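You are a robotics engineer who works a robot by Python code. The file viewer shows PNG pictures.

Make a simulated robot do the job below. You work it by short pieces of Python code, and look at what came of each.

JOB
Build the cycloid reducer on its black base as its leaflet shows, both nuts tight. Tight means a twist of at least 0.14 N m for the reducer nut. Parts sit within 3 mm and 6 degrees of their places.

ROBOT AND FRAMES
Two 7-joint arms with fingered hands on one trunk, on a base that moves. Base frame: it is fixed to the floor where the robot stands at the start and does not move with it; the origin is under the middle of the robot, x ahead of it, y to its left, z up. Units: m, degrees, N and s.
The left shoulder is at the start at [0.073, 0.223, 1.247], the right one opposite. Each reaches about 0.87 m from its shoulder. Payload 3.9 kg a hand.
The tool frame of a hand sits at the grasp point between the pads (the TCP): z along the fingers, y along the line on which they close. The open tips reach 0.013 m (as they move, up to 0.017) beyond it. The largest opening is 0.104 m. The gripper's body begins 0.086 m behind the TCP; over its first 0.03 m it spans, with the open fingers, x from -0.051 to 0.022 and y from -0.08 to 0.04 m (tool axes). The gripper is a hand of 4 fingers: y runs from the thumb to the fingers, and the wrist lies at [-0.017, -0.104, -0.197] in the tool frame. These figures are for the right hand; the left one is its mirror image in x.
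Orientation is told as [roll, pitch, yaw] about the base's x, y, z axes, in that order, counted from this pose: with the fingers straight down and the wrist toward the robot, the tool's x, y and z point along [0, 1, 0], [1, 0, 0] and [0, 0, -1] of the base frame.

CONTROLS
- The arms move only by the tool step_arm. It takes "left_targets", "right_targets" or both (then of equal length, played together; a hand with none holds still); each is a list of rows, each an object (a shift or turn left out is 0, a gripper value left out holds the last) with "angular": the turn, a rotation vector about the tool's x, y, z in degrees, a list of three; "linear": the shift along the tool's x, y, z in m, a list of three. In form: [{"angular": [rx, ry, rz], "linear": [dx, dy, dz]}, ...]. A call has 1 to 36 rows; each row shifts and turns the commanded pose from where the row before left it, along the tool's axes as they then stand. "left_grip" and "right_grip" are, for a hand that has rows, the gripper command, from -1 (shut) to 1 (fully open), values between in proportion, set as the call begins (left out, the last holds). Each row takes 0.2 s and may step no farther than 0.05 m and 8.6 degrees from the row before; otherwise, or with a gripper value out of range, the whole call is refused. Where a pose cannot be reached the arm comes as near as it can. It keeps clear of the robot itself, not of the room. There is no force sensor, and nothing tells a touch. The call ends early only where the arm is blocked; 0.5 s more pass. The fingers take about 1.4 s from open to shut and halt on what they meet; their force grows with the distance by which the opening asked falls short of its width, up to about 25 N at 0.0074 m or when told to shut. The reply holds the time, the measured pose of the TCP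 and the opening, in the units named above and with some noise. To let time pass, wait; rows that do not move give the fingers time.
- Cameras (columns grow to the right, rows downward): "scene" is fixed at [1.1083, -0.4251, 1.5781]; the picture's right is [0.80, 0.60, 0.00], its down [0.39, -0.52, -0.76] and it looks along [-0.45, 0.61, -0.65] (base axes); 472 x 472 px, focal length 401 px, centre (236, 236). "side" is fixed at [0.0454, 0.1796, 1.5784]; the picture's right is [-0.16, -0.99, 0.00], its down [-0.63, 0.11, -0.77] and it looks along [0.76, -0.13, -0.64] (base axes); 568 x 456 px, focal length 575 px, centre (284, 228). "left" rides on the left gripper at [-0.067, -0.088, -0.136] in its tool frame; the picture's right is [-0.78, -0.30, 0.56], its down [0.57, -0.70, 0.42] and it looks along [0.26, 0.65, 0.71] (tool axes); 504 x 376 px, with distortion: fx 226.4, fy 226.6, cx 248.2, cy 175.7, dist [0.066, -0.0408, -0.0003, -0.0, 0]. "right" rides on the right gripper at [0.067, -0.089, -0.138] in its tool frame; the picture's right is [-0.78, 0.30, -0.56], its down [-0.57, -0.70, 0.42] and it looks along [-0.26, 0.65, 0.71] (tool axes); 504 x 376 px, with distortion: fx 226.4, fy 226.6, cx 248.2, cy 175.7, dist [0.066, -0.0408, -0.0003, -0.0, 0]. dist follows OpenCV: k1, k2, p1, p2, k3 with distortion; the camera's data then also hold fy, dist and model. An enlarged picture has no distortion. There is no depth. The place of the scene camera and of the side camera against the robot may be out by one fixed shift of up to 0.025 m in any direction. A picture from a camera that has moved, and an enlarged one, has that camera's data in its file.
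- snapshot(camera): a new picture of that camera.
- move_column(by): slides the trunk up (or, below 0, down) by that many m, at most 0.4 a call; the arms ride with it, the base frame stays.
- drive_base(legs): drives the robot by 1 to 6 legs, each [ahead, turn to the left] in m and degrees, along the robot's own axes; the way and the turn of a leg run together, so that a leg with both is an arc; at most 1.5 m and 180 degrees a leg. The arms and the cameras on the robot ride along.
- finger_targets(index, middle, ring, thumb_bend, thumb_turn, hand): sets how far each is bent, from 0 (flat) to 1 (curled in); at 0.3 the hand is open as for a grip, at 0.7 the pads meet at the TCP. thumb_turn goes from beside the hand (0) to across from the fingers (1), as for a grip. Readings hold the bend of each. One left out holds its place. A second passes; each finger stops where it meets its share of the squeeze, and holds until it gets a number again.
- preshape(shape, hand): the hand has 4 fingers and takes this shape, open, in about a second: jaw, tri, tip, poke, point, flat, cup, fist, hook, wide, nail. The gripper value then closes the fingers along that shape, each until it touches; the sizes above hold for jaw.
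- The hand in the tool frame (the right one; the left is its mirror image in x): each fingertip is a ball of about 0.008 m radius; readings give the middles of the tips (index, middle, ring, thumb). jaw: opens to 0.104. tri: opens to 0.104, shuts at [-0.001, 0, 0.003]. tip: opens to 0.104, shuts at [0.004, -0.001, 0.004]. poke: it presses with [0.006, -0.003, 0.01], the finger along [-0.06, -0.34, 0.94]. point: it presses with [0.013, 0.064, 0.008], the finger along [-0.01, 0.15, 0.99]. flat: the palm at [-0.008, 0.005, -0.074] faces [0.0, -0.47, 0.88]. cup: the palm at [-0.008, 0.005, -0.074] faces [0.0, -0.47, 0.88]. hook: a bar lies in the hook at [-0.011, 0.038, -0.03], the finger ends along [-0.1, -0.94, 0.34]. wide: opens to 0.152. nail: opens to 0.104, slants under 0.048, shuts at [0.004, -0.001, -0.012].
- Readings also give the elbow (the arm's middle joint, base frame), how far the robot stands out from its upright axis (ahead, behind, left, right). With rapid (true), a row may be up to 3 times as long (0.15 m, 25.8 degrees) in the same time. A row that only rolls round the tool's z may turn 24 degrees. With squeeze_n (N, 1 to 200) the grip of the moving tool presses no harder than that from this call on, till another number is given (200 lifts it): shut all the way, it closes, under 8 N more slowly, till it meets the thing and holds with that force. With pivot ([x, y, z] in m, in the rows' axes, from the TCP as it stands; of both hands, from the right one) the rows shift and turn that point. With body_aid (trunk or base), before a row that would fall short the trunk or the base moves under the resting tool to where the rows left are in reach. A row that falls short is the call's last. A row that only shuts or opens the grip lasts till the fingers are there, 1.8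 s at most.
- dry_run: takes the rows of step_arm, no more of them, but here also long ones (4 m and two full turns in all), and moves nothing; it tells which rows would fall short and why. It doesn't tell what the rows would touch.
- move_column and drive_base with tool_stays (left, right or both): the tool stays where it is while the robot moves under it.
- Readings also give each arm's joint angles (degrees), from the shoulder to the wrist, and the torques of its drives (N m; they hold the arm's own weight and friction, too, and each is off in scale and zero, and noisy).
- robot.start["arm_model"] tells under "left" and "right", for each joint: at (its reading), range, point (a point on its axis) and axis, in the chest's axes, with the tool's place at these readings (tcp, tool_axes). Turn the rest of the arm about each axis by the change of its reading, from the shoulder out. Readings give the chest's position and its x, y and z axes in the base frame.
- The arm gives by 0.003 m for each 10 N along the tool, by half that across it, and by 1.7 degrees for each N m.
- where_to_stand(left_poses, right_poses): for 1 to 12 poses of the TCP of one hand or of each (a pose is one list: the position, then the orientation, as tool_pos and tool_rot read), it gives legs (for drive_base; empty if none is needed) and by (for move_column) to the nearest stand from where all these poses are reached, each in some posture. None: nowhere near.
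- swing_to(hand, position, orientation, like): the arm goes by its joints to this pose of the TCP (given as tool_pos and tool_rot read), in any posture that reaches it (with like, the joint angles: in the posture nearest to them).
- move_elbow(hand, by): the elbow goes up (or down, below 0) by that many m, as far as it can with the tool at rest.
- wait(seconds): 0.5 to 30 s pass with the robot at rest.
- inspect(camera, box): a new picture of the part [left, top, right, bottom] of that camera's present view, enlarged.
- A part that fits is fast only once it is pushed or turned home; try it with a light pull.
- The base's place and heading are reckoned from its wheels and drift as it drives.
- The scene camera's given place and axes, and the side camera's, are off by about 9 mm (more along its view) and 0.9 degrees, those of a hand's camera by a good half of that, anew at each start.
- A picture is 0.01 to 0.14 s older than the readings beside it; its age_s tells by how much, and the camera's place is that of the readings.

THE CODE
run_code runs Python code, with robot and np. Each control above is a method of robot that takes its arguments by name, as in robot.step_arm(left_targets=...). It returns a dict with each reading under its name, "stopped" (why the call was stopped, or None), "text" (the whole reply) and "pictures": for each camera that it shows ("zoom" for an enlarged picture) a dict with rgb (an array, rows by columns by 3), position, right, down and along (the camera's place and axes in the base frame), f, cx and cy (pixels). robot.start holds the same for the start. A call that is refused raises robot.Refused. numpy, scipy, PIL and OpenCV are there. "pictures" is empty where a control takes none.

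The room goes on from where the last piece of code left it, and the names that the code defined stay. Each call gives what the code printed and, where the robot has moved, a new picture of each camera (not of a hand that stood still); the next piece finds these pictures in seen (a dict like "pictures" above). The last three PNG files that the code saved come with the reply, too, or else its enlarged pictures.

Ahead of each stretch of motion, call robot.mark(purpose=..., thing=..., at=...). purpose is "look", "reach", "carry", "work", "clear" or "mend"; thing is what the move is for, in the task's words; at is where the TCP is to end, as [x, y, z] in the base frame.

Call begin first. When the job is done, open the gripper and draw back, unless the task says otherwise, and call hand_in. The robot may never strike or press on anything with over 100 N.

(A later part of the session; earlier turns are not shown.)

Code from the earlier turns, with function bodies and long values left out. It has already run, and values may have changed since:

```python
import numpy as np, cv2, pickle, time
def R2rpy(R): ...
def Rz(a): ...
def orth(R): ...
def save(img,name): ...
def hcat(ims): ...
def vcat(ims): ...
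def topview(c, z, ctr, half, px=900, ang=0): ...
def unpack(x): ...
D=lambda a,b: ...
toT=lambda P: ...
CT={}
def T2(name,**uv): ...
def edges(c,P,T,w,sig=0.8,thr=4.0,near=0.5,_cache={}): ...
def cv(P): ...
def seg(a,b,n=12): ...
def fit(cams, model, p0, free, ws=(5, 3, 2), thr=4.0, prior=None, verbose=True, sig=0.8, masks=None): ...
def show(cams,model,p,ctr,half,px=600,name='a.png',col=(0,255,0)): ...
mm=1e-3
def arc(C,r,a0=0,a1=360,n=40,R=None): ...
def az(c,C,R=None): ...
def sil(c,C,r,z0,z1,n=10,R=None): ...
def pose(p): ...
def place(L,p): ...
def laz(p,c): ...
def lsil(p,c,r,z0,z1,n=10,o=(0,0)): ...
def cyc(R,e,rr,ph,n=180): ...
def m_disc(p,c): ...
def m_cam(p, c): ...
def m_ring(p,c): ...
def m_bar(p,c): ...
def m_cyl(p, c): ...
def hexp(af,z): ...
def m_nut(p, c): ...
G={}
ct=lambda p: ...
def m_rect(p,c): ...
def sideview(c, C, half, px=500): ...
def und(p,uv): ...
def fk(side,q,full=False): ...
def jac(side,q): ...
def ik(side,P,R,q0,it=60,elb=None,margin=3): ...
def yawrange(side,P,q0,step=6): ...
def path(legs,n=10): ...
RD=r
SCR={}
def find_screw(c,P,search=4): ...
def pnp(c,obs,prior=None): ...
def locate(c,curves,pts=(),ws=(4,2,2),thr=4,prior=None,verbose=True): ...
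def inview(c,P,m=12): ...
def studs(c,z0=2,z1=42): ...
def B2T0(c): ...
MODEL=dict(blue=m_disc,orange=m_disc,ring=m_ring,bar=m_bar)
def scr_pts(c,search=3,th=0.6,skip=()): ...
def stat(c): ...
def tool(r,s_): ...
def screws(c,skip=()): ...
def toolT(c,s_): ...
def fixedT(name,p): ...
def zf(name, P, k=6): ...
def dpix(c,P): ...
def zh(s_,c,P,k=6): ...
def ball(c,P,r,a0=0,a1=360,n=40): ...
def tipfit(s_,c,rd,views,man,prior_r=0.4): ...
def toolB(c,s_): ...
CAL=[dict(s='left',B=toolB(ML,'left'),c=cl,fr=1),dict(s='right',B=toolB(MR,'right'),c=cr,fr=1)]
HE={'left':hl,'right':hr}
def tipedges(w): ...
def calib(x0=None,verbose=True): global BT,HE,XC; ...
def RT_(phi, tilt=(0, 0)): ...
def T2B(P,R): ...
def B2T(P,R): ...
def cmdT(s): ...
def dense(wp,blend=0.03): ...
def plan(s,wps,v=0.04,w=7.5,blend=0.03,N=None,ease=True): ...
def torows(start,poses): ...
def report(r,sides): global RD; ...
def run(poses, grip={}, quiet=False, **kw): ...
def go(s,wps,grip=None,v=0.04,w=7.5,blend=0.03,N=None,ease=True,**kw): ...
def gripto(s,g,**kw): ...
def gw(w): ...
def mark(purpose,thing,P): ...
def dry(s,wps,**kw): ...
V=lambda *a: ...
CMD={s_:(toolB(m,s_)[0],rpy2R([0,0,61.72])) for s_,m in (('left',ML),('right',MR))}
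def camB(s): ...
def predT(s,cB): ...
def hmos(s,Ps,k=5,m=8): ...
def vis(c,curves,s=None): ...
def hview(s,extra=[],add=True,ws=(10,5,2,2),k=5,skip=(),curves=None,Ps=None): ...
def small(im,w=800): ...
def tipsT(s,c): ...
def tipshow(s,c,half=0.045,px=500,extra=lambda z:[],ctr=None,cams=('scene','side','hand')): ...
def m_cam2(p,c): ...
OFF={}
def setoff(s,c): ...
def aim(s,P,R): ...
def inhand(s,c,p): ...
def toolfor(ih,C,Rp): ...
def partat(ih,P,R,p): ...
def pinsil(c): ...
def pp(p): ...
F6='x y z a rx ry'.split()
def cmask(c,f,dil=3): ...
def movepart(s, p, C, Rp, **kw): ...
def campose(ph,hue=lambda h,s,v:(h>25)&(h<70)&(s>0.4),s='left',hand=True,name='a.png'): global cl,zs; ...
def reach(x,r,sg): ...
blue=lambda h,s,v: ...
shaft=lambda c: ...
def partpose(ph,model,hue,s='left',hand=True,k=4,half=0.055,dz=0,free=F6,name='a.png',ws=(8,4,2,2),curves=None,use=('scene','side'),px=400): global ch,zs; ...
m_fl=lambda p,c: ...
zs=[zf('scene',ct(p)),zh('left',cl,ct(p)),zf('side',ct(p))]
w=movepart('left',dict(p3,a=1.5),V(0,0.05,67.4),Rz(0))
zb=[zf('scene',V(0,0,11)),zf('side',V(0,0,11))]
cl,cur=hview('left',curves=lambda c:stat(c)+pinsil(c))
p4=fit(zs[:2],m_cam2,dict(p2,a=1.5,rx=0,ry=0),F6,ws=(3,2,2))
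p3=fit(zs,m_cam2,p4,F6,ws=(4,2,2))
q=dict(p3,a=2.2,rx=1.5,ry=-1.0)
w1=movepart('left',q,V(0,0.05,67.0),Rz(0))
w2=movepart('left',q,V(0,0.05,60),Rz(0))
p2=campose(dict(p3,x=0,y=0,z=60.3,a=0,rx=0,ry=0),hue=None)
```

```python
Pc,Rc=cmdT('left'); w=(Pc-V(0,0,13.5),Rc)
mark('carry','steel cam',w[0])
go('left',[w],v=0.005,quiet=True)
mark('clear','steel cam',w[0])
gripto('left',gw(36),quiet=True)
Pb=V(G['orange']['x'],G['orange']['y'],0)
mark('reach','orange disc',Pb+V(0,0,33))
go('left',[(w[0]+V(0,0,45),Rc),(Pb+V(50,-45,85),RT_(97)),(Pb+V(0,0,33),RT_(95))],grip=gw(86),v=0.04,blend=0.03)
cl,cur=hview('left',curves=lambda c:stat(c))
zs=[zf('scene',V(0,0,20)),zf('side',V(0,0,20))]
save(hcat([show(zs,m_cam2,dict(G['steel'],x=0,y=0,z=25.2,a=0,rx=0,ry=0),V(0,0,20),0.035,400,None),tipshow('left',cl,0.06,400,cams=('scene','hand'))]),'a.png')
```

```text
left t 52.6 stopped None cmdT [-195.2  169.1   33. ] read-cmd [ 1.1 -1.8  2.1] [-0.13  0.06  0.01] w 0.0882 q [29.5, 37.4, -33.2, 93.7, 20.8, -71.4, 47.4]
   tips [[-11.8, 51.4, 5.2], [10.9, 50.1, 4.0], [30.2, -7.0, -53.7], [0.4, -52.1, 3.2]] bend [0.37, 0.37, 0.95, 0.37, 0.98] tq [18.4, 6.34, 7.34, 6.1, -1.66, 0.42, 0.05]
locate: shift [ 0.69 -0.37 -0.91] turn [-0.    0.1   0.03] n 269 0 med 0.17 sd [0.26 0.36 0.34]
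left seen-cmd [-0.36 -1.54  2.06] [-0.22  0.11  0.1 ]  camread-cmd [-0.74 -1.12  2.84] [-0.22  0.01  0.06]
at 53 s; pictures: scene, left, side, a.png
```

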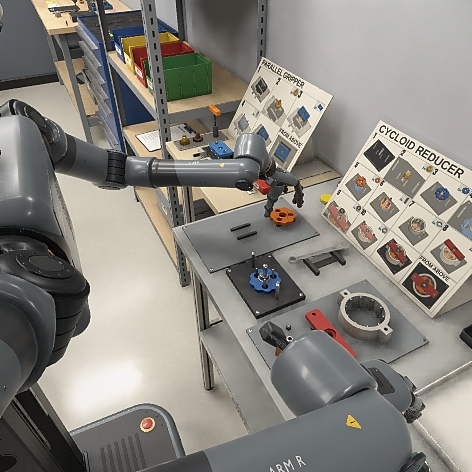

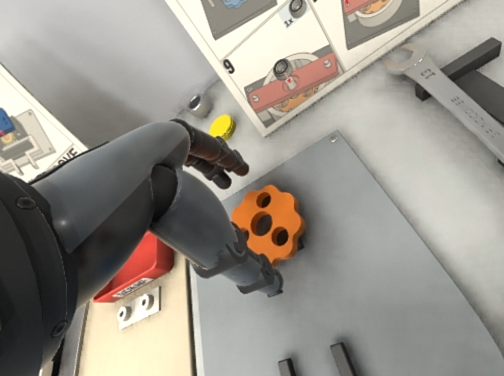

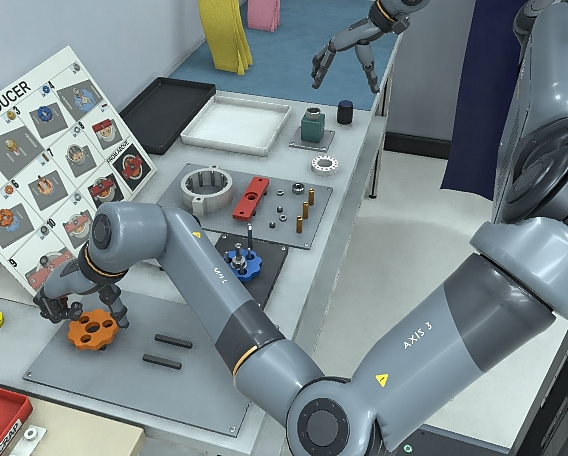

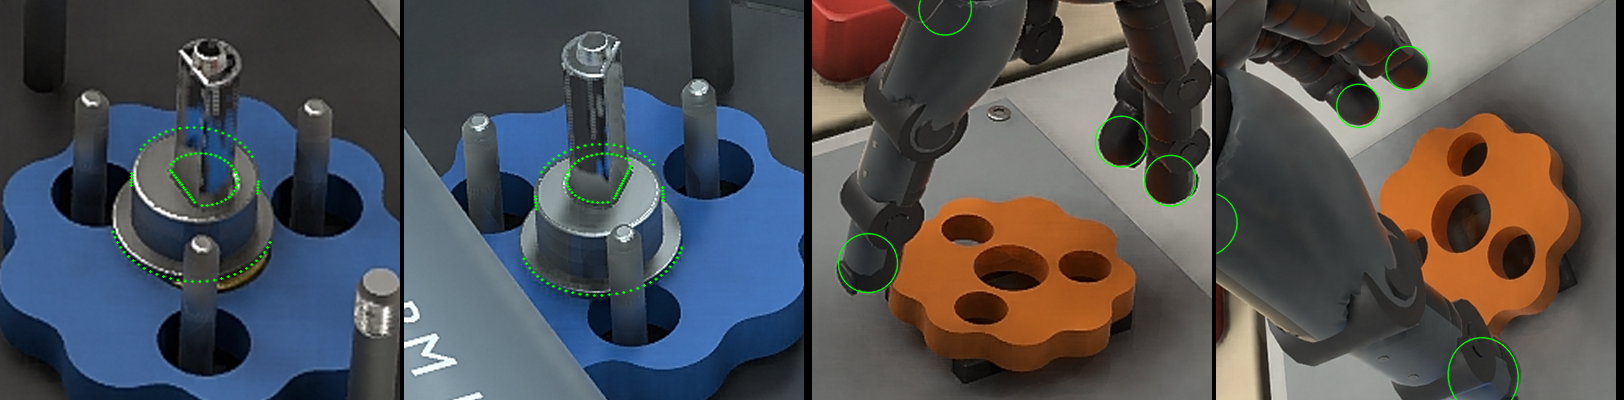

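```python
m_cb=lambda p,c:place([arc([0,0,0],10.77,laz(p,c)+120,laz(p,c)+150,6),arc([0,0,0],10.77,laz(p,c)+210,laz(p,c)+240,6),arc([0,0,-12.7],14.2,laz(p,c)-70,laz(p,c)+70,30)]+lsil(p,c,11.05,-1.5,-5,5),p)
stl=fit(zs,m_cb,dict(x=-2.07,y=0,z=25.1),'x y z'.split(),ws=(3,2,2))
setoff('left',cl); Rg=RT_(95); Pg=Pb-Rg@V(0.6,0,0)+V(0,0,9.0)
mark('reach','orange disc',Pg)
go('left',[aim('left',Pg,Rg)],v=0.012,quiet=True)
r=run({'left':[CMD['left']]*3},{'left':-1},squeeze_n=12)
orange=lambda h,s,v:(h>12)&(h<40)&(s>0.6)
zs=[zf('scene',ct(G['orange'])),zf('side',ct(G['orange']))]
po=fit(zs,m_disc,G['orange'],F6,ws=(8,4,2),masks=[cmask(z,orange,4) for z in zs])
static=['blueP','ring','bar']
cl,cur=hview('left',curves=lambda c:m_disc(po,c),ws=(8,4,2,2),add=False,Ps=np.vstack(m_disc(po,cl)+[SCR['A3']]))
IH=inhand('left',cl,po); print(IH); OFF['left']=(V(0.2,-0.3,0.1),np.eye(3))
Ph,Rh=aim('left',*toolfor(IH,V(-2.0,0,50),Rz(0))); Pc,Rc=cmdT('left')
wp=[(Pc+V(0,0,45),Rc),(Ph+V(-100,80,36),RT_(108)),(Ph+V(0,0,34),Rh),(Ph+V(0,0,22),Rh),(Ph,Rh)]
dry('left',wp+[(Ph-V(0,0,26),Rh)],blend=0.02,v=0.035)
```

```text
{'x': -1.56, 'y': 0.02, 'z': 25.13} n [46, 38] med 0.47 in 0.65
left t 55.8 stopped None cmdT [-194.2  170.7    6.9] read-cmd [1.6 0.3 1.3] [0.06 0.11 0.21] w 0.07 q [28.6, 35.8, -34.5, 90.1, 18.7, -67.3, 48.0]
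   tips [[-9.7, 36.8, 4.3], [11.6, 40.1, 4.3], [30.2, -7.0, -53.7], [-0.5, -45.7, 3.0]] bend [0.47, 0.45, 0.95, 0.41, 0.99] tq [18.91, 5.71, 7.16, 5.97, -1.55, 0.39, 0.05]
{'x': -194.91, 'y': 167.89, 'z': 9.11, 'a': -23.9, 'rx': -0.01, 'ry': 0.08} n [258, 204] med 0.16 in 0.96
locate: shift [ 0.09 -1.17 -1.74] turn [ 0.01  0.12 -0.04] n 215 0 med 0.16 sd [0.23 0.28 0.31]
left seen-cmd [-0.34  0.39  0.77] [0.04 0.07 0.26]  camread-cmd [-0.18  1.49  2.34] [ 0.03 -0.05  0.3 ]
(array([ 0.0007, -0.0031, -0.0014]), array([[-0.874 , -0.4859, -0.0025],
       [-0.4859,  0.874 ,  0.0045],
       [ 0.    ,  0.0051, -1.    ]]))
every row is in reach
left fingertips at the last pose, as now bent (base frame): [[0.768, 0.163, 0.894], [0.747, 0.165, 0.894], [0.73, 0.117, 0.952], [0.763, 0.08, 0.894]]
at 56 s; pictures: scene, left, side, 672_zoom.png, 673_zoom.png, 674_zoom.png
```

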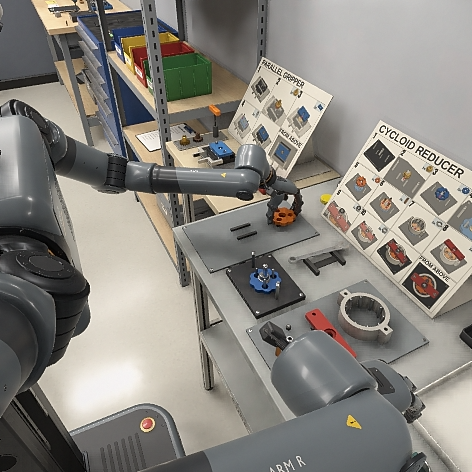

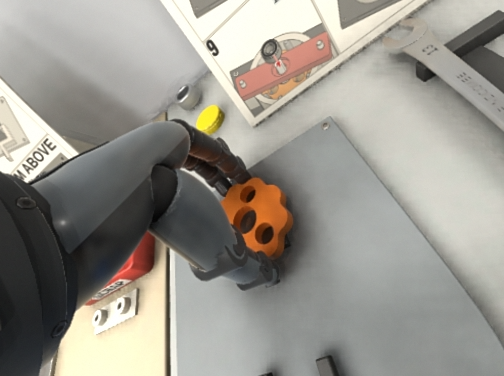

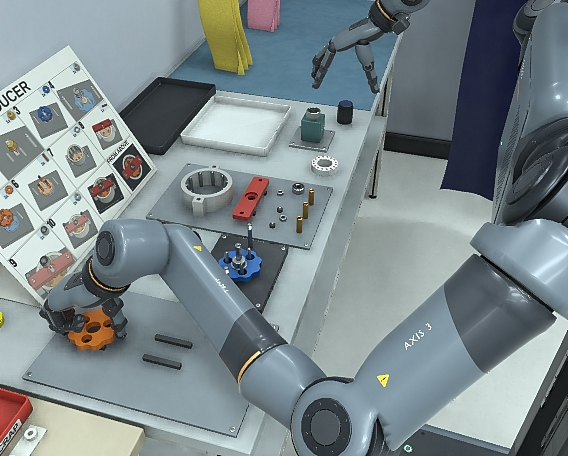

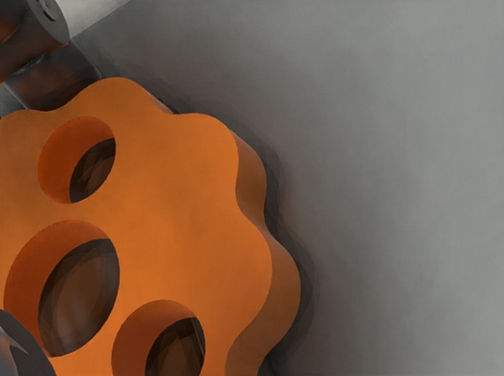

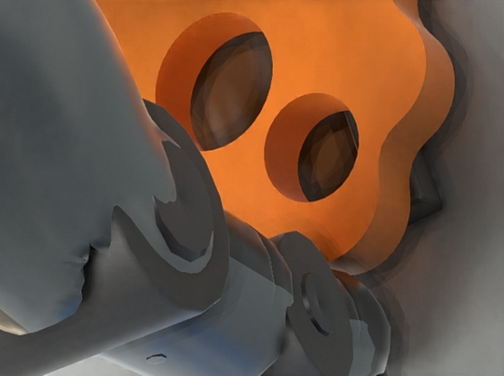

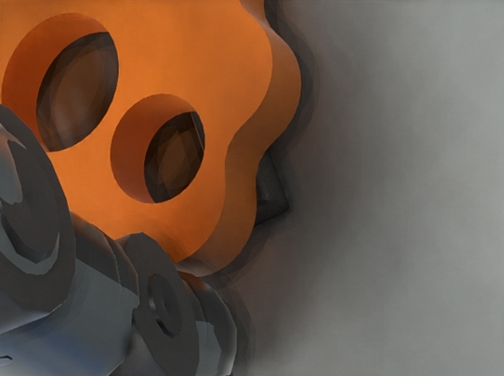

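```python
wp=[(P+V(1.2,-0.5,0)*(i>1),R) for i,(P,R) in enumerate(wp)]
mark('carry','orange disc',wp[-1][0])
go('left',wp,blend=0.02,v=0.035)
p2=partpose(dict(po,x=-0.8,y=0,z=50,a=0,rx=0,ry=0),m_disc,orange,curves=lambda c:stat(c)+pinsil(c))
```

```text
left t 58.7 stopped None cmdT [-1.9  2.8 48.5] read-cmd [-0.  -1.3 -1.3] [ 0.08  0.08 -0.26] w 0.0638 q [27.9, 15.5, -54.6, 107.8, -6.4, -110.2, 87.7]
   tips [[-9.7, 33.3, 4.0], [10.4, 37.1, 4.0], [29.9, -5.2, -64.2], [0.7, -44.5, 3.2]] bend [0.51, 0.48, 1.0, 0.43, 0.99] tq [15.32, -4.82, 5.08, 6.5, -1.85, 0.07, 0.1]
locate: shift [-0.89 -1.99 -1.44] turn [ 0.16  0.06 -0.08] n 444 0 med 0.38 sd [0.09 0.12 0.1 ]
left seen-cmd [-0.29 -1.58  0.12] [ 0.19  0.25 -0.33]  camread-cmd [ 0.67 -0.15  1.3 ] [ 0.03  0.19 -0.25]
{'x': -1.86, 'y': -2.5, 'z': 49.69, 'a': 0.51, 'rx': 0.34, 'ry': -2.72} n [84, 72, 48] med 0.63 in 0.6
at 59 s; pictures: scene, left, side, a.png
```

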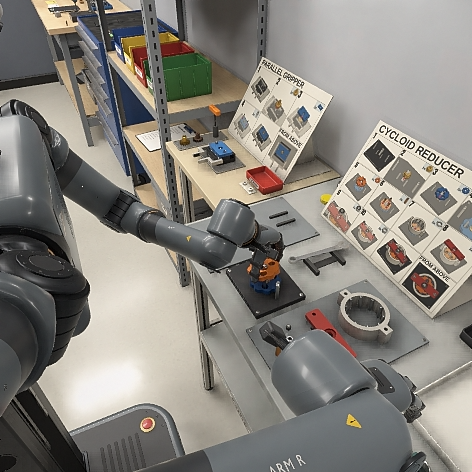

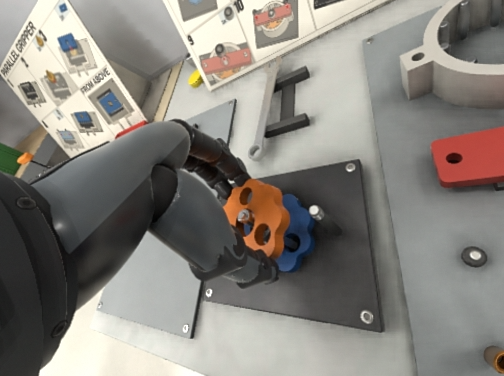

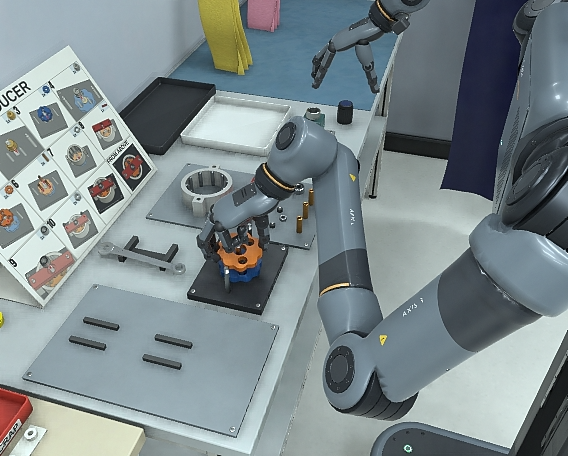

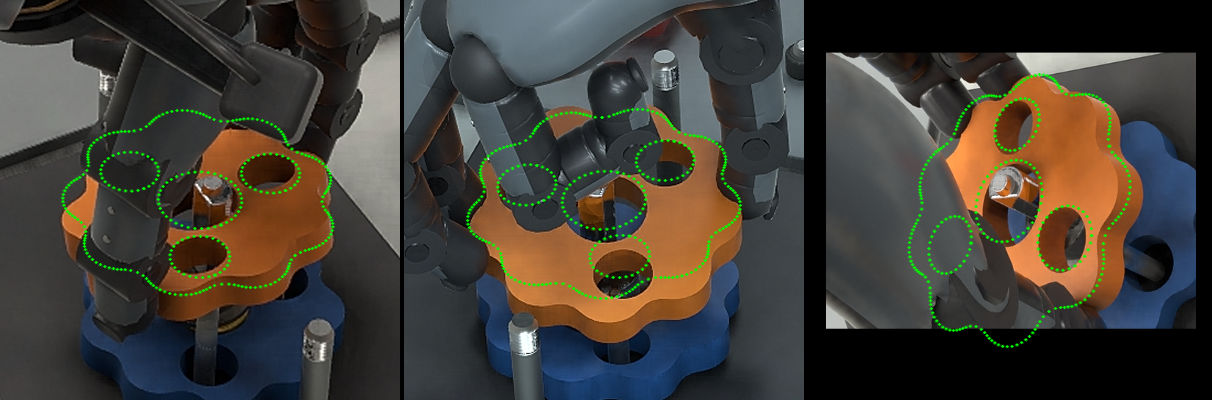

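```python
orange=lambda h,s,v:(h>12)&(h<40)&(s>0.45)
mk=[cmask(z,orange,5) for z in zs]
best=None
for rx,ry in [(0,-8),(-5,-8),(5,-8),(-5,-12)]:
    q=fit(zs,m_disc,dict(p2,rx=rx,ry=ry,z=48.5),F6,ws=(16,10,5,3,2),masks=mk)
    if rx==0: best=q
p2=q
save(vcat([show(zs,m_disc,best,ct(best),0.055,500,None),tipshow('left',ch,0.06,500)]),'a.png')
```

```text
{'x': -2.68, 'y': -3.09, 'z': 47.43, 'a': 1.52, 'rx': 5.43, 'ry': -11.42} n [191, 224, 184] med 0.18 in 0.94
{'x': -2.68, 'y': -3.09, 'z': 47.43, 'a': 1.52, 'rx': 5.43, 'ry': -11.42} n [191, 224, 184] med 0.18 in 0.94
{'x': -2.68, 'y': -3.09, 'z': 47.43, 'a': 1.52, 'rx': 5.43, 'ry': -11.42} n [191, 224, 184] med 0.18 in 0.94
{'x': -2.68, 'y': -3.09, 'z': 47.43, 'a': 1.52, 'rx': 5.43, 'ry': -11.42} n [191, 224, 184] med 0.18 in 0.94
at 59 s; pictures: a.png
```

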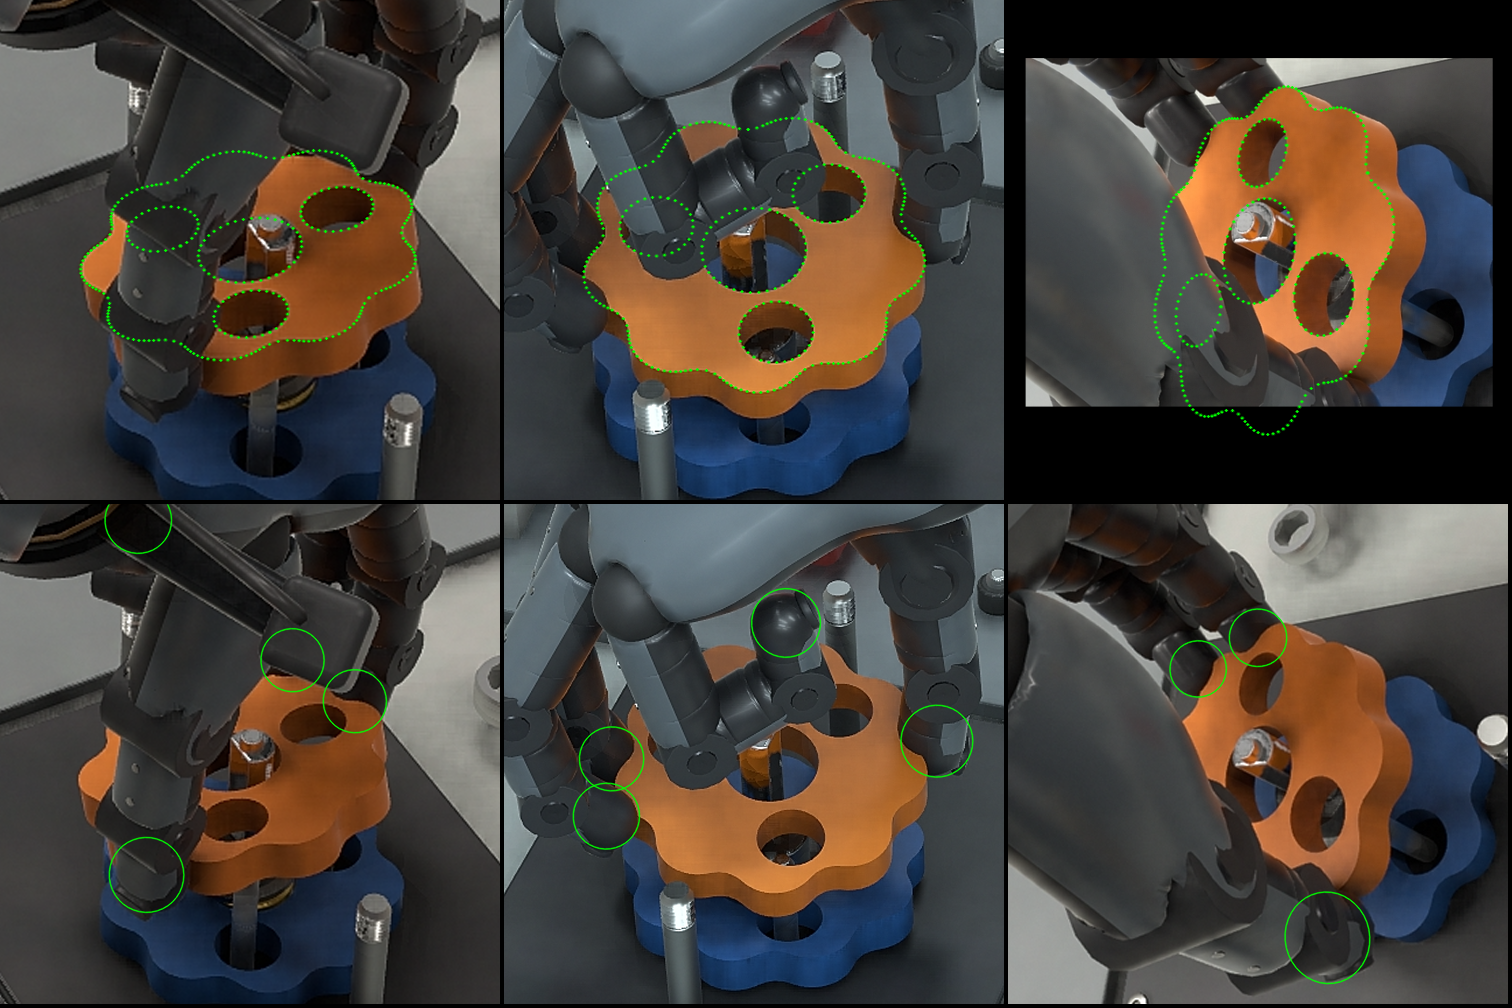

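```python
C,Rp=pose(p2); print((tipsT('left',ch)-C)@Rp*1000)
w=movepart('left',p2,V(-1.8,0,46),Rz(0))
mark('mend','orange disc',w[0])
go('left',[w],v=0.003,w=3.5)
def disc_look(ph,hue):
    global zs
    zs=[zf(n,ct(ph)) for n in ('scene','side')]; mk=[cmask(z,hue,5) for z in zs]
    q=fit(zs,m_disc,ph,F6,ws=(14,8,4,2,2),masks=mk)
    save(show(zs,m_disc,q,ct(q),0.055,400,None),'a.png'); return q
p2=disc_look(dict(p2,x=-1.8,y=0,z=46,a=0,rx=0,ry=0),orange)
```

```text
[[ -6.7831  38.1084  -4.6302]
 [-25.9391  32.4954  -0.1587]
 [ -9.7048  -8.4422  69.7079]
 [ 19.6996 -35.7733  -3.2872]]
left t 60.2 stopped None cmdT [-0.8  6.  46.3] read-cmd [0.4 0.3 0.5] [-0.07 -0.04  0.11] w 0.0638 q [27.5, 3.0, -49.5, 95.1, -18.2, -114.7, 72.0]
   tips [[-9.7, 33.3, 4.0], [10.4, 37.1, 4.0], [29.9, -5.2, -64.2], [0.7, -44.5, 3.2]] bend [0.51, 0.48, 1.0, 0.43, 0.99] tq [15.27, -5.88, 2.92, 7.29, -1.74, 0.11, 0.11]
{'x': -0.95, 'y': 1.57, 'z': 46.11, 'a': 0.54, 'rx': -0.22, 'ry': -0.26} n [104, 245] med 0.09 in 0.95
at 60 s; pictures: scene, left, side, a.png
```

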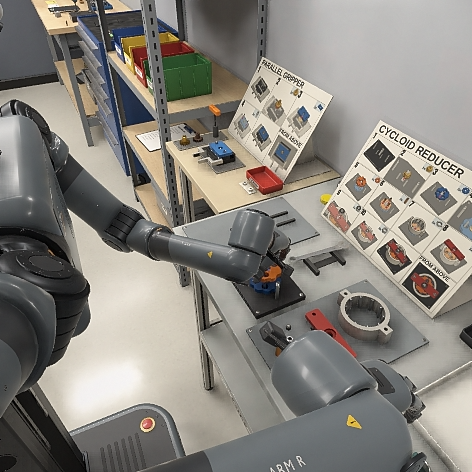

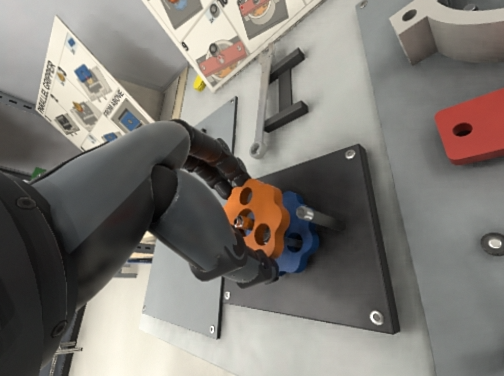

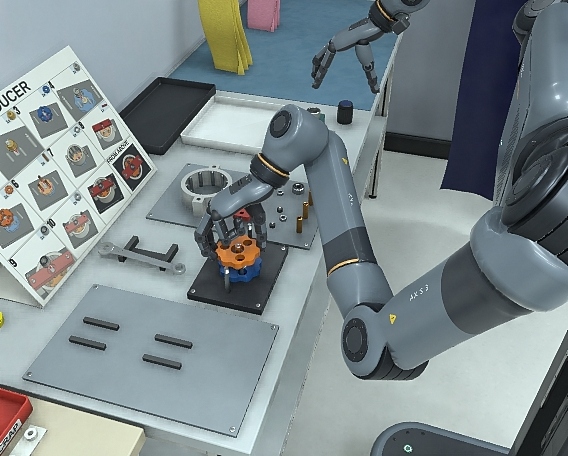

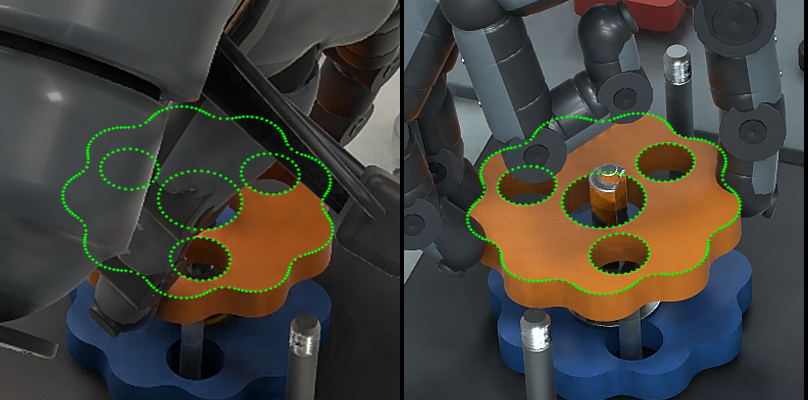

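```python
w1=movepart('left',p2,V(-1.9,0.05,44),Rz(0)); w2=movepart('left',p2,V(-1.9,0.05,36.6),Rz(0))
mark('carry','orange disc',w2[0])
go('left',[w1,w2],v=0.004,blend=0.001)
p2=disc_look(dict(p2,x=-1.9,y=0,z=36.6,a=0,rx=0,ry=0),orange)
```

```text
left t 61.2 stopped None cmdT [-1.7  4.5 36.8] read-cmd [1.5 0.  1.9] [0.06 0.11 0.36] w 0.0638 q [26.7, 3.5, -50.4, 94.7, -18.6, -113.6, 72.5]
   tips [[-9.7, 33.3, 4.0], [10.4, 37.1, 4.0], [29.6, -3.4, -63.8], [0.9, -44.5, 2.7]] bend [0.51, 0.48, 1.0, 0.43, 0.99] tq [14.41, -5.7, 2.88, 7.22, -1.89, 0.1, 0.1]
{'x': -2.08, 'y': -0.31, 'z': 36.39, 'a': -0.51, 'rx': -0.19, 'ry': 0.2} n [93, 238] med 0.09 in 0.96
at 61 s; pictures: scene, left, side, a.png
```

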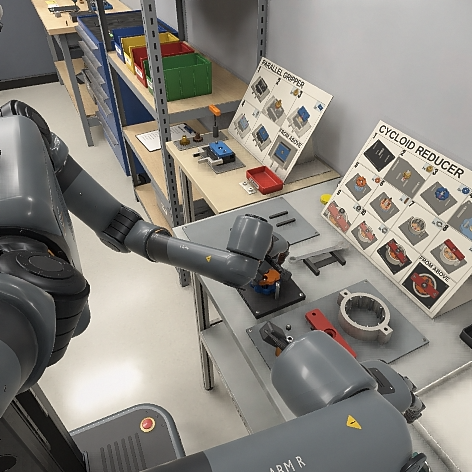

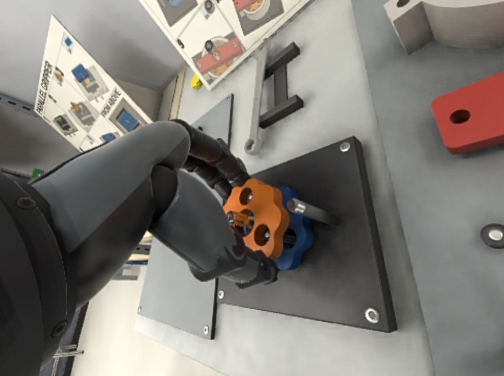

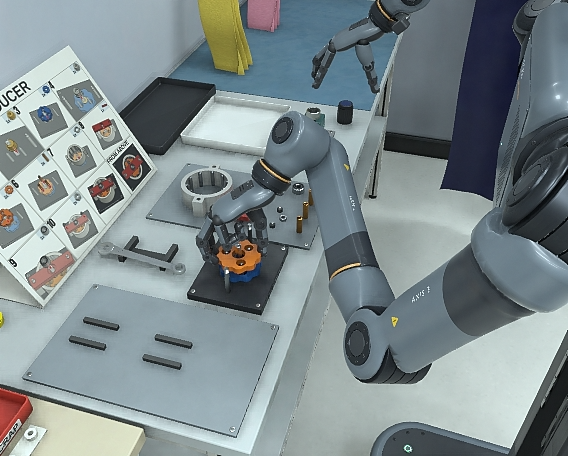

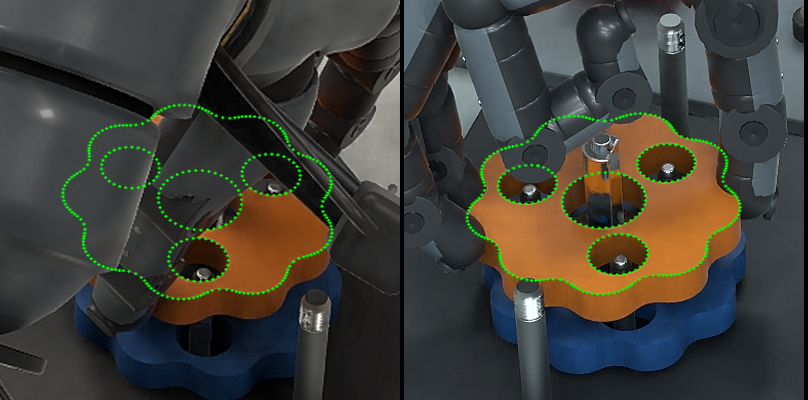

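```python
w1=movepart('left',p2,V(-2.0,0.05,35.9),Rz(-0.1)); w2=movepart('left',p2,V(-2.0,0.05,25.3),Rz(-0.1))
mark('carry','orange disc',w2[0])
go('left',[w1,w2],v=0.003,blend=0.0003)
p2=disc_look(dict(p2,x=-2,y=0,z=25.5,a=0,rx=0,ry=0),orange)
```

```text
left t 62.5 stopped None cmdT [-1.6  4.8 25.8] read-cmd [-0.9 -0.4  0.2] [-0.13  0.31 -0.15] w 0.0637 q [25.9, 3.7, -50.7, 93.7, -18.7, -112.1, 73.1]
   tips [[-9.7, 33.3, 4.0], [10.4, 37.1, 4.0], [29.6, -3.4, -63.8], [0.3, -44.1, 2.7]] bend [0.51, 0.48, 1.0, 0.43, 0.99] tq [14.26, -6.95, 2.9, 6.95, -1.81, 0.08, 0.09]
{'x': -2.76, 'y': 0.23, 'z': 25.57, 'a': -0.04, 'rx': -0.01, 'ry': 0.16} n [90, 227] med 0.1 in 0.95
at 63 s; pictures: scene, left, side, a.png
```

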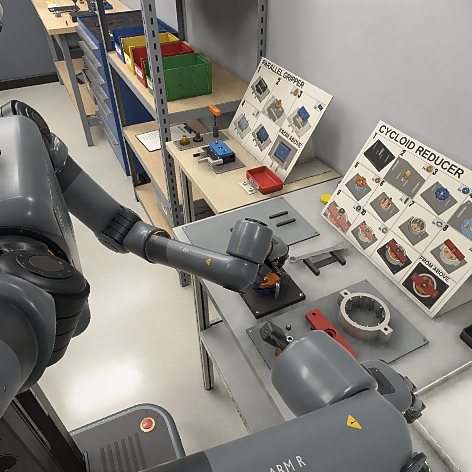

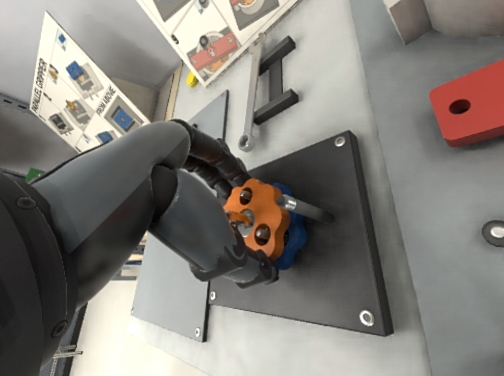

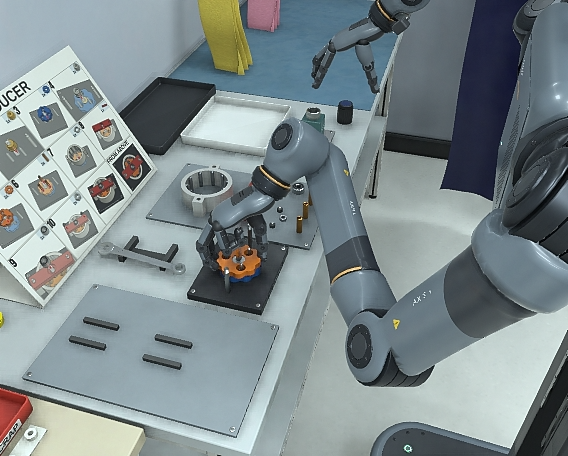

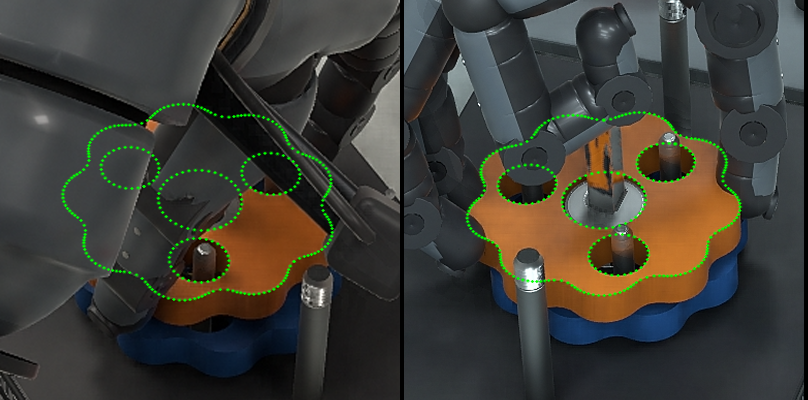

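```python
def chestT():
    c=np.array(RD['chest position']); A=np.array(RD['chest axes']).T
    return B2T(c,orth(A))
cp,cR=chestT(); print(cp,cR)
def segd(p,a,b):
    t=np.clip((p-a)@(b-a)/((b-a)@(b-a)),0,1); return np.linalg.norm(p-a-t*(b-a))
def los(side,q,tgt,cam='scene'):
    P,R,pts,axs=fk(side,q,True); pts=pts@cR.T+cp; c=CT[cam].pos
    return min(min(segd(a+(b-a)*t,tgt,c) for t in np.linspace(0,1,12))-r for a,b,r in ((pts[1],pts[3],0.06),(pts[3],pts[5],0.055)))
def sweep(side,P,R,q0):
    Pc,Rc=cR.T@(P-cp),cR.T@R; sols=[]
    rng=np.random.default_rng(0)
    for k in range(14):
        q,e=ik(side,Pc,Rc,np.array(q0)+rng.normal(0,18,7)*(k>0),it=40)
        if e<3e-4 and np.sign(q[5])==np.sign(q0[5]): sols.append(q)
    out=[]
    if not sols: return out
    for sg in (1,-1):
        q=sols[0].copy(); prev=None
        for i in range(40):
            out.append(q.copy()); n=np.linalg.svd(jac(side,q))[2][-1]
            n=n*np.sign(n[2]*sg if prev is None else n@prev); prev=n
            q2,e=ik(side,Pc,Rc,q+n*5,it=8)
            if e>3e-4 or np.abs(q2-q).max()<0.8: break
            q=q2
    return out
for nm,q0 in (('a',[50,45,-62,115,-144,80,-105]),('b',[27,30,-52,120,10,-88,55])):
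    for P,phi in [((-20,-11,70),120),((0,0,60),90),((20,-11,70),60),((0,22,70),30),((0,22,70),0),((57,0,60),90),((135,-70,22),90)]:
        o=sweep('right',V(*P),RT_(phi),q0)
        if not o: print(nm,P,phi,'none'); continue
        L=[los('right',q,V(*P)) for q in o]; i=int(np.argmax(L)); print(nm,P,phi,'clear',round(min(L),3),round(max(L),3),np.round(o[i]))
```

```text
[ 0.0032 -0.4997  0.3726] [[ 0.0436 -0.999  -0.0004]
 [ 0.999   0.0436  0.0005]
 [-0.0005 -0.0004  1.    ]]
a (-20, -11, 70) 120 clear -0.055 0.028 [ 139.   10. -138.  108. -146.   14.  -37.]
a (0, 0, 60) 90 clear -0.053 0.067 [ 121.   25. -125.  103. -112.   43.  -66.]
a (20, -11, 70) 60 clear -0.054 0.107 [ 141.    3. -143.   99.  -69.   34.  -55.]
a (0, 22, 70) 30 clear -0.056 0.138 [ 131.   -1. -144.   78.  -49.   57.  -54.]
a (0, 22, 70) 0 clear -0.025 0.129 [ 122.   -2. -144.   63.  -39.   76.  -40.]
a (57, 0, 60) 90 clear -0.053 0.057 [ 137.   13. -143.  108. -116.   23.  -44.]
a (135, -70, 22) 90 clear -0.052 0.043 [ 118.   40. -135.  126. -142.   47.  -46.]
b (-20, -11, 70) 120 clear -0.056 0.028 [ 125.   28. -144.  117.    9.  -22.  146.]
b (0, 0, 60) 90 clear -0.054 0.067 [ 132.   17. -144.  120.   40.  -33.  155.]
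b (20, -11, 70) 60 clear 0.054 0.096 [  6. -20. -38. 100. -46. -97.  54.]
b (0, 22, 70) 30 clear -0.051 0.138 [ 129.    4. -130.   98.  111.  -60.  153.]
b (0, 22, 70) 0 none
b (57, 0, 60) 90 clear -0.053 0.057 [ 123.   33. -144.  125.   33.  -40.  145.]
b (135, -70, 22) 90 clear -0.051 0.043 [-22. -19. -28. 126. -28. -75.   2.]
at 63 s; pictures: none, as the robot has not moved
```

```python
for nm,q0 in (('a',[50,45,-62,115,-144,80,-105]),('b',[27,30,-52,120,10,-88,55])):
    for P,phi in [((-20,-11,70),120),((0,0,60),90),((20,-11,70),60),((0,22,70),30),((135,-70,22),90)]:
        o=sweep('right',V(*P),RT_(phi),q0); o=sorted(o,key=lambda q:fk('right',q,True)[2][3][2])
        o=[q for q in o if fk('right',q,True)[2][3][2]+cp[2]<0.42]
        print(nm,P,phi)
        for q in o[::max(1,len(o)//3)][:4]: print('    elbow',np.round(fk('right',q,True)[2][3]@cR.T+cp,2),'clear',round(los('right',q,V(*P)),3),np.round(q))
```

```text
a (-20, -11, 70) 120
    elbow [ 0.29 -0.29  0.13] clear -0.006 [  24.   16.  -28.  110. -158.   83. -169.]
    elbow [ 0.36 -0.22  0.21] clear -0.03 [  43.   35.  -47.  108. -142.   73. -148.]
    elbow [ 0.38 -0.18  0.32] clear -0.048 [  65.   45.  -69.  107. -131.   61. -132.]
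a (0, 0, 60) 90
    elbow [ 0.33 -0.23  0.19] clear 0.004 [  40.   28.  -45.  110. -161.   91. -123.]
    elbow [ 0.35 -0.19  0.26] clear -0.02 [  55.   37.  -59.  108. -149.   85. -109.]
    elbow [ 0.35 -0.16  0.32] clear -0.043 [  68.   40.  -73.  107. -140.   79.  -99.]
    elbow [ 0.33 -0.15  0.4 ] clear -0.044 [  86.   41.  -90.  105. -131.   69.  -88.]
a (20, -11, 70) 60
    elbow [ 0.31 -0.2   0.22] clear -0.002 [  49.   27.  -52.  107. -161.  110.  -92.]
    elbow [ 0.32 -0.17  0.27] clear -0.026 [  59.   32.  -62.  105. -149.  106.  -82.]
    elbow [ 0.32 -0.15  0.34] clear -0.048 [  75.   35.  -77.  103. -135.   97.  -70.]
    elbow [ 0.29 -0.14  0.41] clear -0.037 [  91.   35.  -93.  102. -122.   86.  -62.]
a (0, 22, 70) 30
    elbow [ 0.25 -0.14  0.31] clear -0.041 [  73.   20.  -69.   80. -136.  112.  -56.]
    elbow [ 0.24 -0.13  0.34] clear -0.056 [  79.   21.  -77.   79. -127.  107.  -52.]
    elbow [ 0.23 -0.13  0.38] clear -0.026 [  88.   21.  -88.   78. -115.  100.  -48.]
    elbow [ 0.21 -0.13  0.42] clear 0.009 [  97.   20.  -99.   77. -104.   92.  -46.]
a (135, -70, 22) 90
    elbow [ 0.42 -0.38  0.16] clear 0.028 [   8.   44.  -27.  130. -161.   81. -135.]
    elbow [ 0.47 -0.31  0.26] clear 0.007 [  31.   62.  -49.  129. -151.   75. -113.]
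    elbow [ 0.46 -0.26  0.34] clear -0.017 [  56.   68.  -74.  129. -146.   69.  -97.]
b (-20, -11, 70) 120
    elbow [ 0.19 -0.36  0.1 ] clear 0.014 [ 11.  -5. -37. 113.  -2. -87.   8.]
    elbow [ 0.29 -0.3   0.13] clear -0.006 [ 24.  18. -48. 117.  14. -84.  31.]
    elbow [ 0.38 -0.21  0.26] clear -0.037 [ 53.  43. -73. 121.  30. -68.  61.]
b (0, 0, 60) 90
    elbow [ 0.19 -0.36  0.1 ] clear 0.053 [ 12.  -4. -42. 108. -20. -91.  38.]
    elbow [ 0.27 -0.3   0.12] clear 0.033 [ 24.  14. -51. 112.  -3. -94.  57.]
    elbow [ 0.35 -0.2   0.24] clear -0.014 [ 52.  37. -75. 118.  22. -87.  88.]
    elbow [ 0.33 -0.15  0.42] clear -0.054 [  91.   42. -109.  121.   38.  -67.  116.]
b (20, -11, 70) 60
    elbow [ 0.17 -0.35  0.1 ] clear 0.082 [  15.   -7.  -44.  103.  -32. -105.   64.]
    elbow [ 0.19 -0.33  0.1 ] clear 0.075 [  18.   -3.  -46.  104.  -27. -108.   69.]
    elbow [ 0.21 -0.31  0.11] clear 0.067 [  21.    2.  -49.  105.  -21. -110.   73.]
    elbow [ 0.24 -0.29  0.12] clear 0.054 [  27.    8.  -53.  107.  -12. -112.   81.]
b (0, 22, 70) 30
    elbow [ 0.25 -0.14  0.31] clear -0.04 [  74.   22.  -83.   97.   54. -112.  146.]
    elbow [ 0.25 -0.13  0.34] clear -0.05 [  79.   23.  -87.   98.   60. -108.  149.]
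    elbow [ 0.24 -0.13  0.37] clear -0.038 [  87.   23.  -94.   99.   68. -102.  152.]
    elbow [ 0.23 -0.13  0.41] clear -0.006 [  95.   23. -101.   99.   75.  -95.  155.]
b (135, -70, 22) 90
    elbow [ 0.23 -0.48  0.09] clear 0.043 [-13.   4. -33. 128. -18. -81.  23.]
    elbow [ 0.37 -0.43  0.12] clear 0.037 [ -0.  33. -43. 132.  -4. -83.  50.]
    elbow [ 0.47 -0.3   0.27] clear 0.005 [ 36.  65. -77. 137.  10. -74.  89.]
at 63 s; pictures: none, as the robot has not moved
```

```python
w=movepart('left',p2,V(-2.1,0.08,24.9),Rz(-0.1))
mark('carry','orange disc',w[0])
go('left',[w],v=0.002,quiet=True)
Pk=V(-400,-80,90)
mark('clear','orange disc',Pk)
gripto('left',gw(78),quiet=True)
go('left',[(w[0]+V(0,0,80),w[1]),(V(-200,-40,125),RT_(100)),(Pk,RT_(80))],v=0.042,blend=0.03)
zs=[zf(n,V(0,0,20)) for n in ('scene','side')]
G['orangeP']=fit(zs,m_disc,dict(p2,x=-2.2,y=0,z=24),F6,ws=(6,4,2,2),masks=[cmask(z,orange,5) for z in zs]); MODEL['orangeP']=m_disc
save(show(zs,m_disc,G['orangeP'],V(0,0,20),0.055,500,None),'a.png')
```

```text
left t 69.0 stopped None cmdT [-400.  -80.   90.] read-cmd [-0.  -1.6  0. ] [ 0.08 -0.05  0.11] w 0.0781 q [-21.6, 32.0, 24.6, 135.3, 47.1, -81.8, -4.1]
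   tips [[-10.6, 45.7, 4.0], [10.8, 46.7, 3.8], [31.1, -6.6, -54.0], [-0.1, -47.5, 3.5]] bend [0.4, 0.4, 0.95, 0.4, 0.99] tq [3.85, 8.29, 5.06, 6.35, -0.92, 0.58, 0.09]
{'x': -1.46, 'y': -0.17, 'z': 23.46, 'a': -0.21, 'rx': -0.02, 'ry': 0.03} n [305, 286] med 0.1 in 0.97
at 69 s; pictures: scene, left, side, a.png
```

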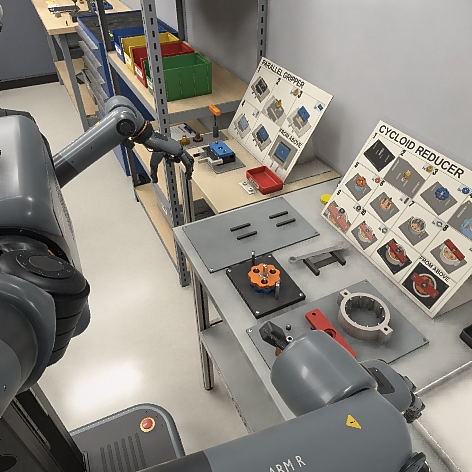

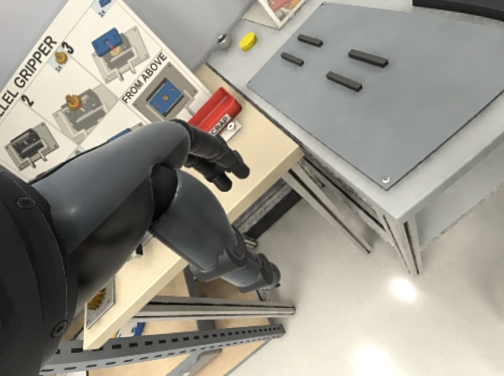

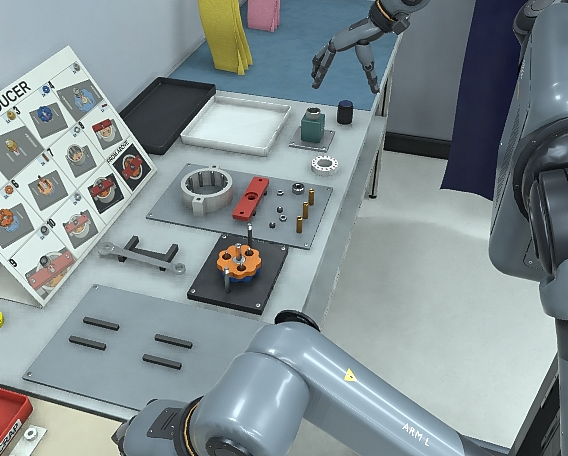

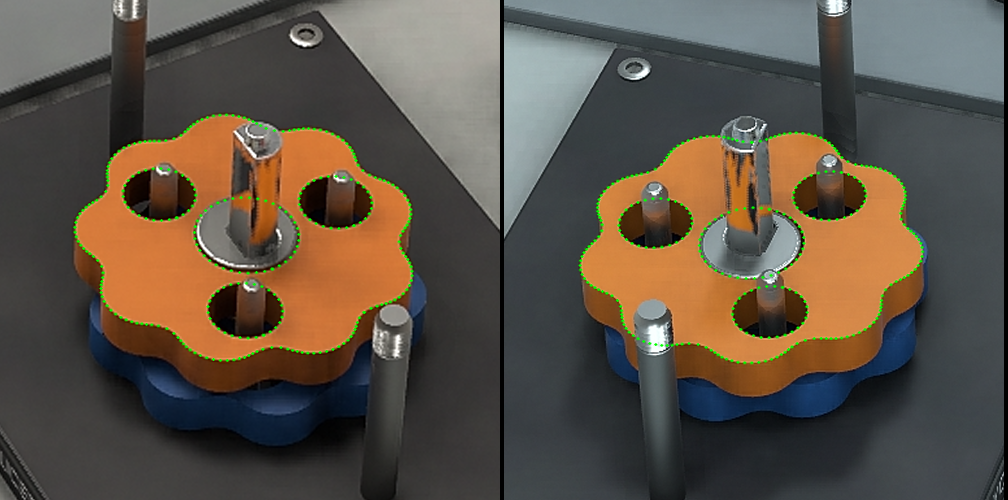

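```python
static=['orangeP','ring','bar']
cp,cR=chestT()
Pt,Rt=V(G['sl1']['x'],G['sl1']['y'],130),RT_(95)
o=sweep('right',Pt,Rt,[0,35,-43,132,-4,-83,50]); o=sorted(o,key=lambda q:fk('right',q,True)[2][3][2])
for q in o[:14:2]: print(np.round(fk('right',q,True)[2][3]@cR.T+cp,2),np.round(q))
q0=np.array(RD['right_joint angles'])
like=min(o,key=lambda q:abs(q[1]-38)+abs(q[2]+40)*0.3); print(q0,like)
for t in np.linspace(0,1,11):
    P,R,pts,_=fk('right',q0+(like-q0)*t,True); print(round(t,1),np.round(cR@P+cp,2),np.round((cR@R)[:,2],2),'cam',np.round(cR@(P+R@HE['right'][0])+cp,2),'elbow',np.round(cR@pts[3]+cp,2))
```

```text
[ 0.23 -0.41  0.08] [   1.    3.  -30.  138.  -11. -103.   17.]
[ 0.24 -0.41  0.08] [   2.    6.  -30.  139.   -9. -103.   20.]
[ 0.26 -0.4   0.09] [   3.    9.  -31.  139.   -7. -103.   23.]
[ 0.28 -0.4   0.09] [   3.   12.  -31.  140.   -5. -103.   26.]
[ 0.29 -0.39  0.09] [   4.   15.  -32.  140.   -2. -103.   29.]
[ 0.31 -0.39  0.1 ] [   5.   18.  -32.  141.   -0. -103.   32.]
[ 0.13 -0.43  0.1 ] [ -5. -17. -27. 136. -25. -99.  -0.]
[  55.1  130.1  -77.1  125.3  -76.3   26.7 -173.2] [   5.3545   18.3602  -32.2171  140.9688   -0.1689 -102.7343   31.7105]
0.0 [ 0.4  -0.09  0.17] [-0. -0. -1.] cam [ 0.34 -0.18  0.3 ] elbow [ 0.47 -0.5   0.52]
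0.1 [ 0.28 -0.04  0.18] [-0.47  0.12 -0.88] cam [ 0.27 -0.14  0.33] elbow [ 0.49 -0.45  0.49]
0.2 [ 0.19 -0.01  0.22] [-0.83  0.22 -0.51] cam [ 0.24 -0.11  0.36] elbow [ 0.51 -0.41  0.45]
0.3 [0.13 0.01 0.27] [-0.94  0.35 -0.02] cam [ 0.23 -0.09  0.37] elbow [ 0.51 -0.38  0.41]
0.4 [0.11 0.03 0.31] [-0.73  0.54  0.42] cam [ 0.25 -0.07  0.36] elbow [ 0.51 -0.35  0.36]
0.5 [0.12 0.05 0.33] [-0.3   0.74  0.6 ] cam [ 0.25 -0.07  0.32] elbow [ 0.49 -0.34  0.3 ]
0.6 [0.15 0.05 0.31] [0.18 0.88 0.43] cam [ 0.24 -0.09  0.26] elbow [ 0.47 -0.33  0.25]
0.7 [0.17 0.05 0.26] [0.5  0.87 0.  ] cam [ 0.2  -0.12  0.22] elbow [ 0.44 -0.34  0.2 ]
0.8 [0.18 0.02 0.21] [ 0.56  0.66 -0.5 ] cam [ 0.15 -0.15  0.21] elbow [ 0.4  -0.35  0.16]
0.9 [ 0.16 -0.02  0.16] [ 0.35  0.34 -0.87] cam [ 0.1  -0.17  0.23] elbow [ 0.36 -0.37  0.12]
1.0 [ 0.14 -0.07  0.13] [ 0. -0. -1.] cam [ 0.08 -0.17  0.26] elbow [ 0.31 -0.39  0.1 ]
at 69 s; pictures: none, as the robot has not moved
```

```python
Pt=V(G['sl1']['x'],G['sl1']['y'],100); Pb_,Rb_=T2B(Pt,Rt)
like,e=ik('right',cR.T@(Pt-cp),cR.T@Rt,[4,24,-35,138,0,-98,38]); print(like,e)
mark('reach','first sleeve',Pt)
robot.preshape(shape='tri',hand='right')
r=robot.swing_to(hand='right',position=[float(x) for x in Pb_],orientation=[float(x) for x in R2rpy(Rb_)],like=[float(x) for x in like])
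CMD['right']=(Pb_,Rb_); report(r,['right'])
go('right',[(Pt-V(0,0,48),Rt)],grip=gw(28),v=0.016,N=5)
cr,cur=hview('right',curves=lambda c:stat(c))
save(tipshow('right',cr,0.05,450),'a.png')
```

```text
[  2.9756  24.6631 -34.7967 139.6622   1.0101 -95.9308  36.5182] 1.0428546610138763e-06
right t 74.4 stopped None cmdT [135.2 -70.  100. ] read-cmd [-1.1  0.  -0.8] [-0.13  0.06  0.01] w 0.1034 q [2.6, 24.2, -34.5, 139.6, 0.9, -95.9, 36.0]
   tips [[12.3, 59.1, 2.8], [-11.0, 59.6, 4.2], [-29.7, -7.2, -54.5], [-0.1, -60.7, 2.0]] bend [0.3, 0.3, 0.95, 0.3, 0.98] tq [10.21, 0.07, 4.76, 9.07, -0.81, 0.43, 0.09]
right t 75.8 stopped None cmdT [135.2 -70.   52. ] read-cmd [ 0.3  1.2 -1.2] [-0.12 -0.04  0.11] w 0.0345 q [-2.4, 25.8, -36.6, 135.2, -2.3, -86.5, 36.7]
   tips [[8.7, 23.1, 4.6], [-10.2, 24.1, 3.6], [-29.7, -7.2, -54.5], [-0.1, -27.7, 2.5]] bend [0.58, 0.57, 0.95, 0.56, 1.0] tq [8.26, 0.81, 4.13, 9.98, -1.02, 0.52, 0.12]
locate: shift [-1.12 -0.08  1.04] turn [-0.21 -0.14  0.05] n 614 0 med 0.16 sd [0.09 0.06 0.06]
right seen-cmd [-1.1  -0.14 -0.54] [-0.2  -0.12  0.07]  camread-cmd [-0.21  0.38 -1.36] [0.01 0.01 0.02]
at 76 s; pictures: scene, right, side, a.png
```

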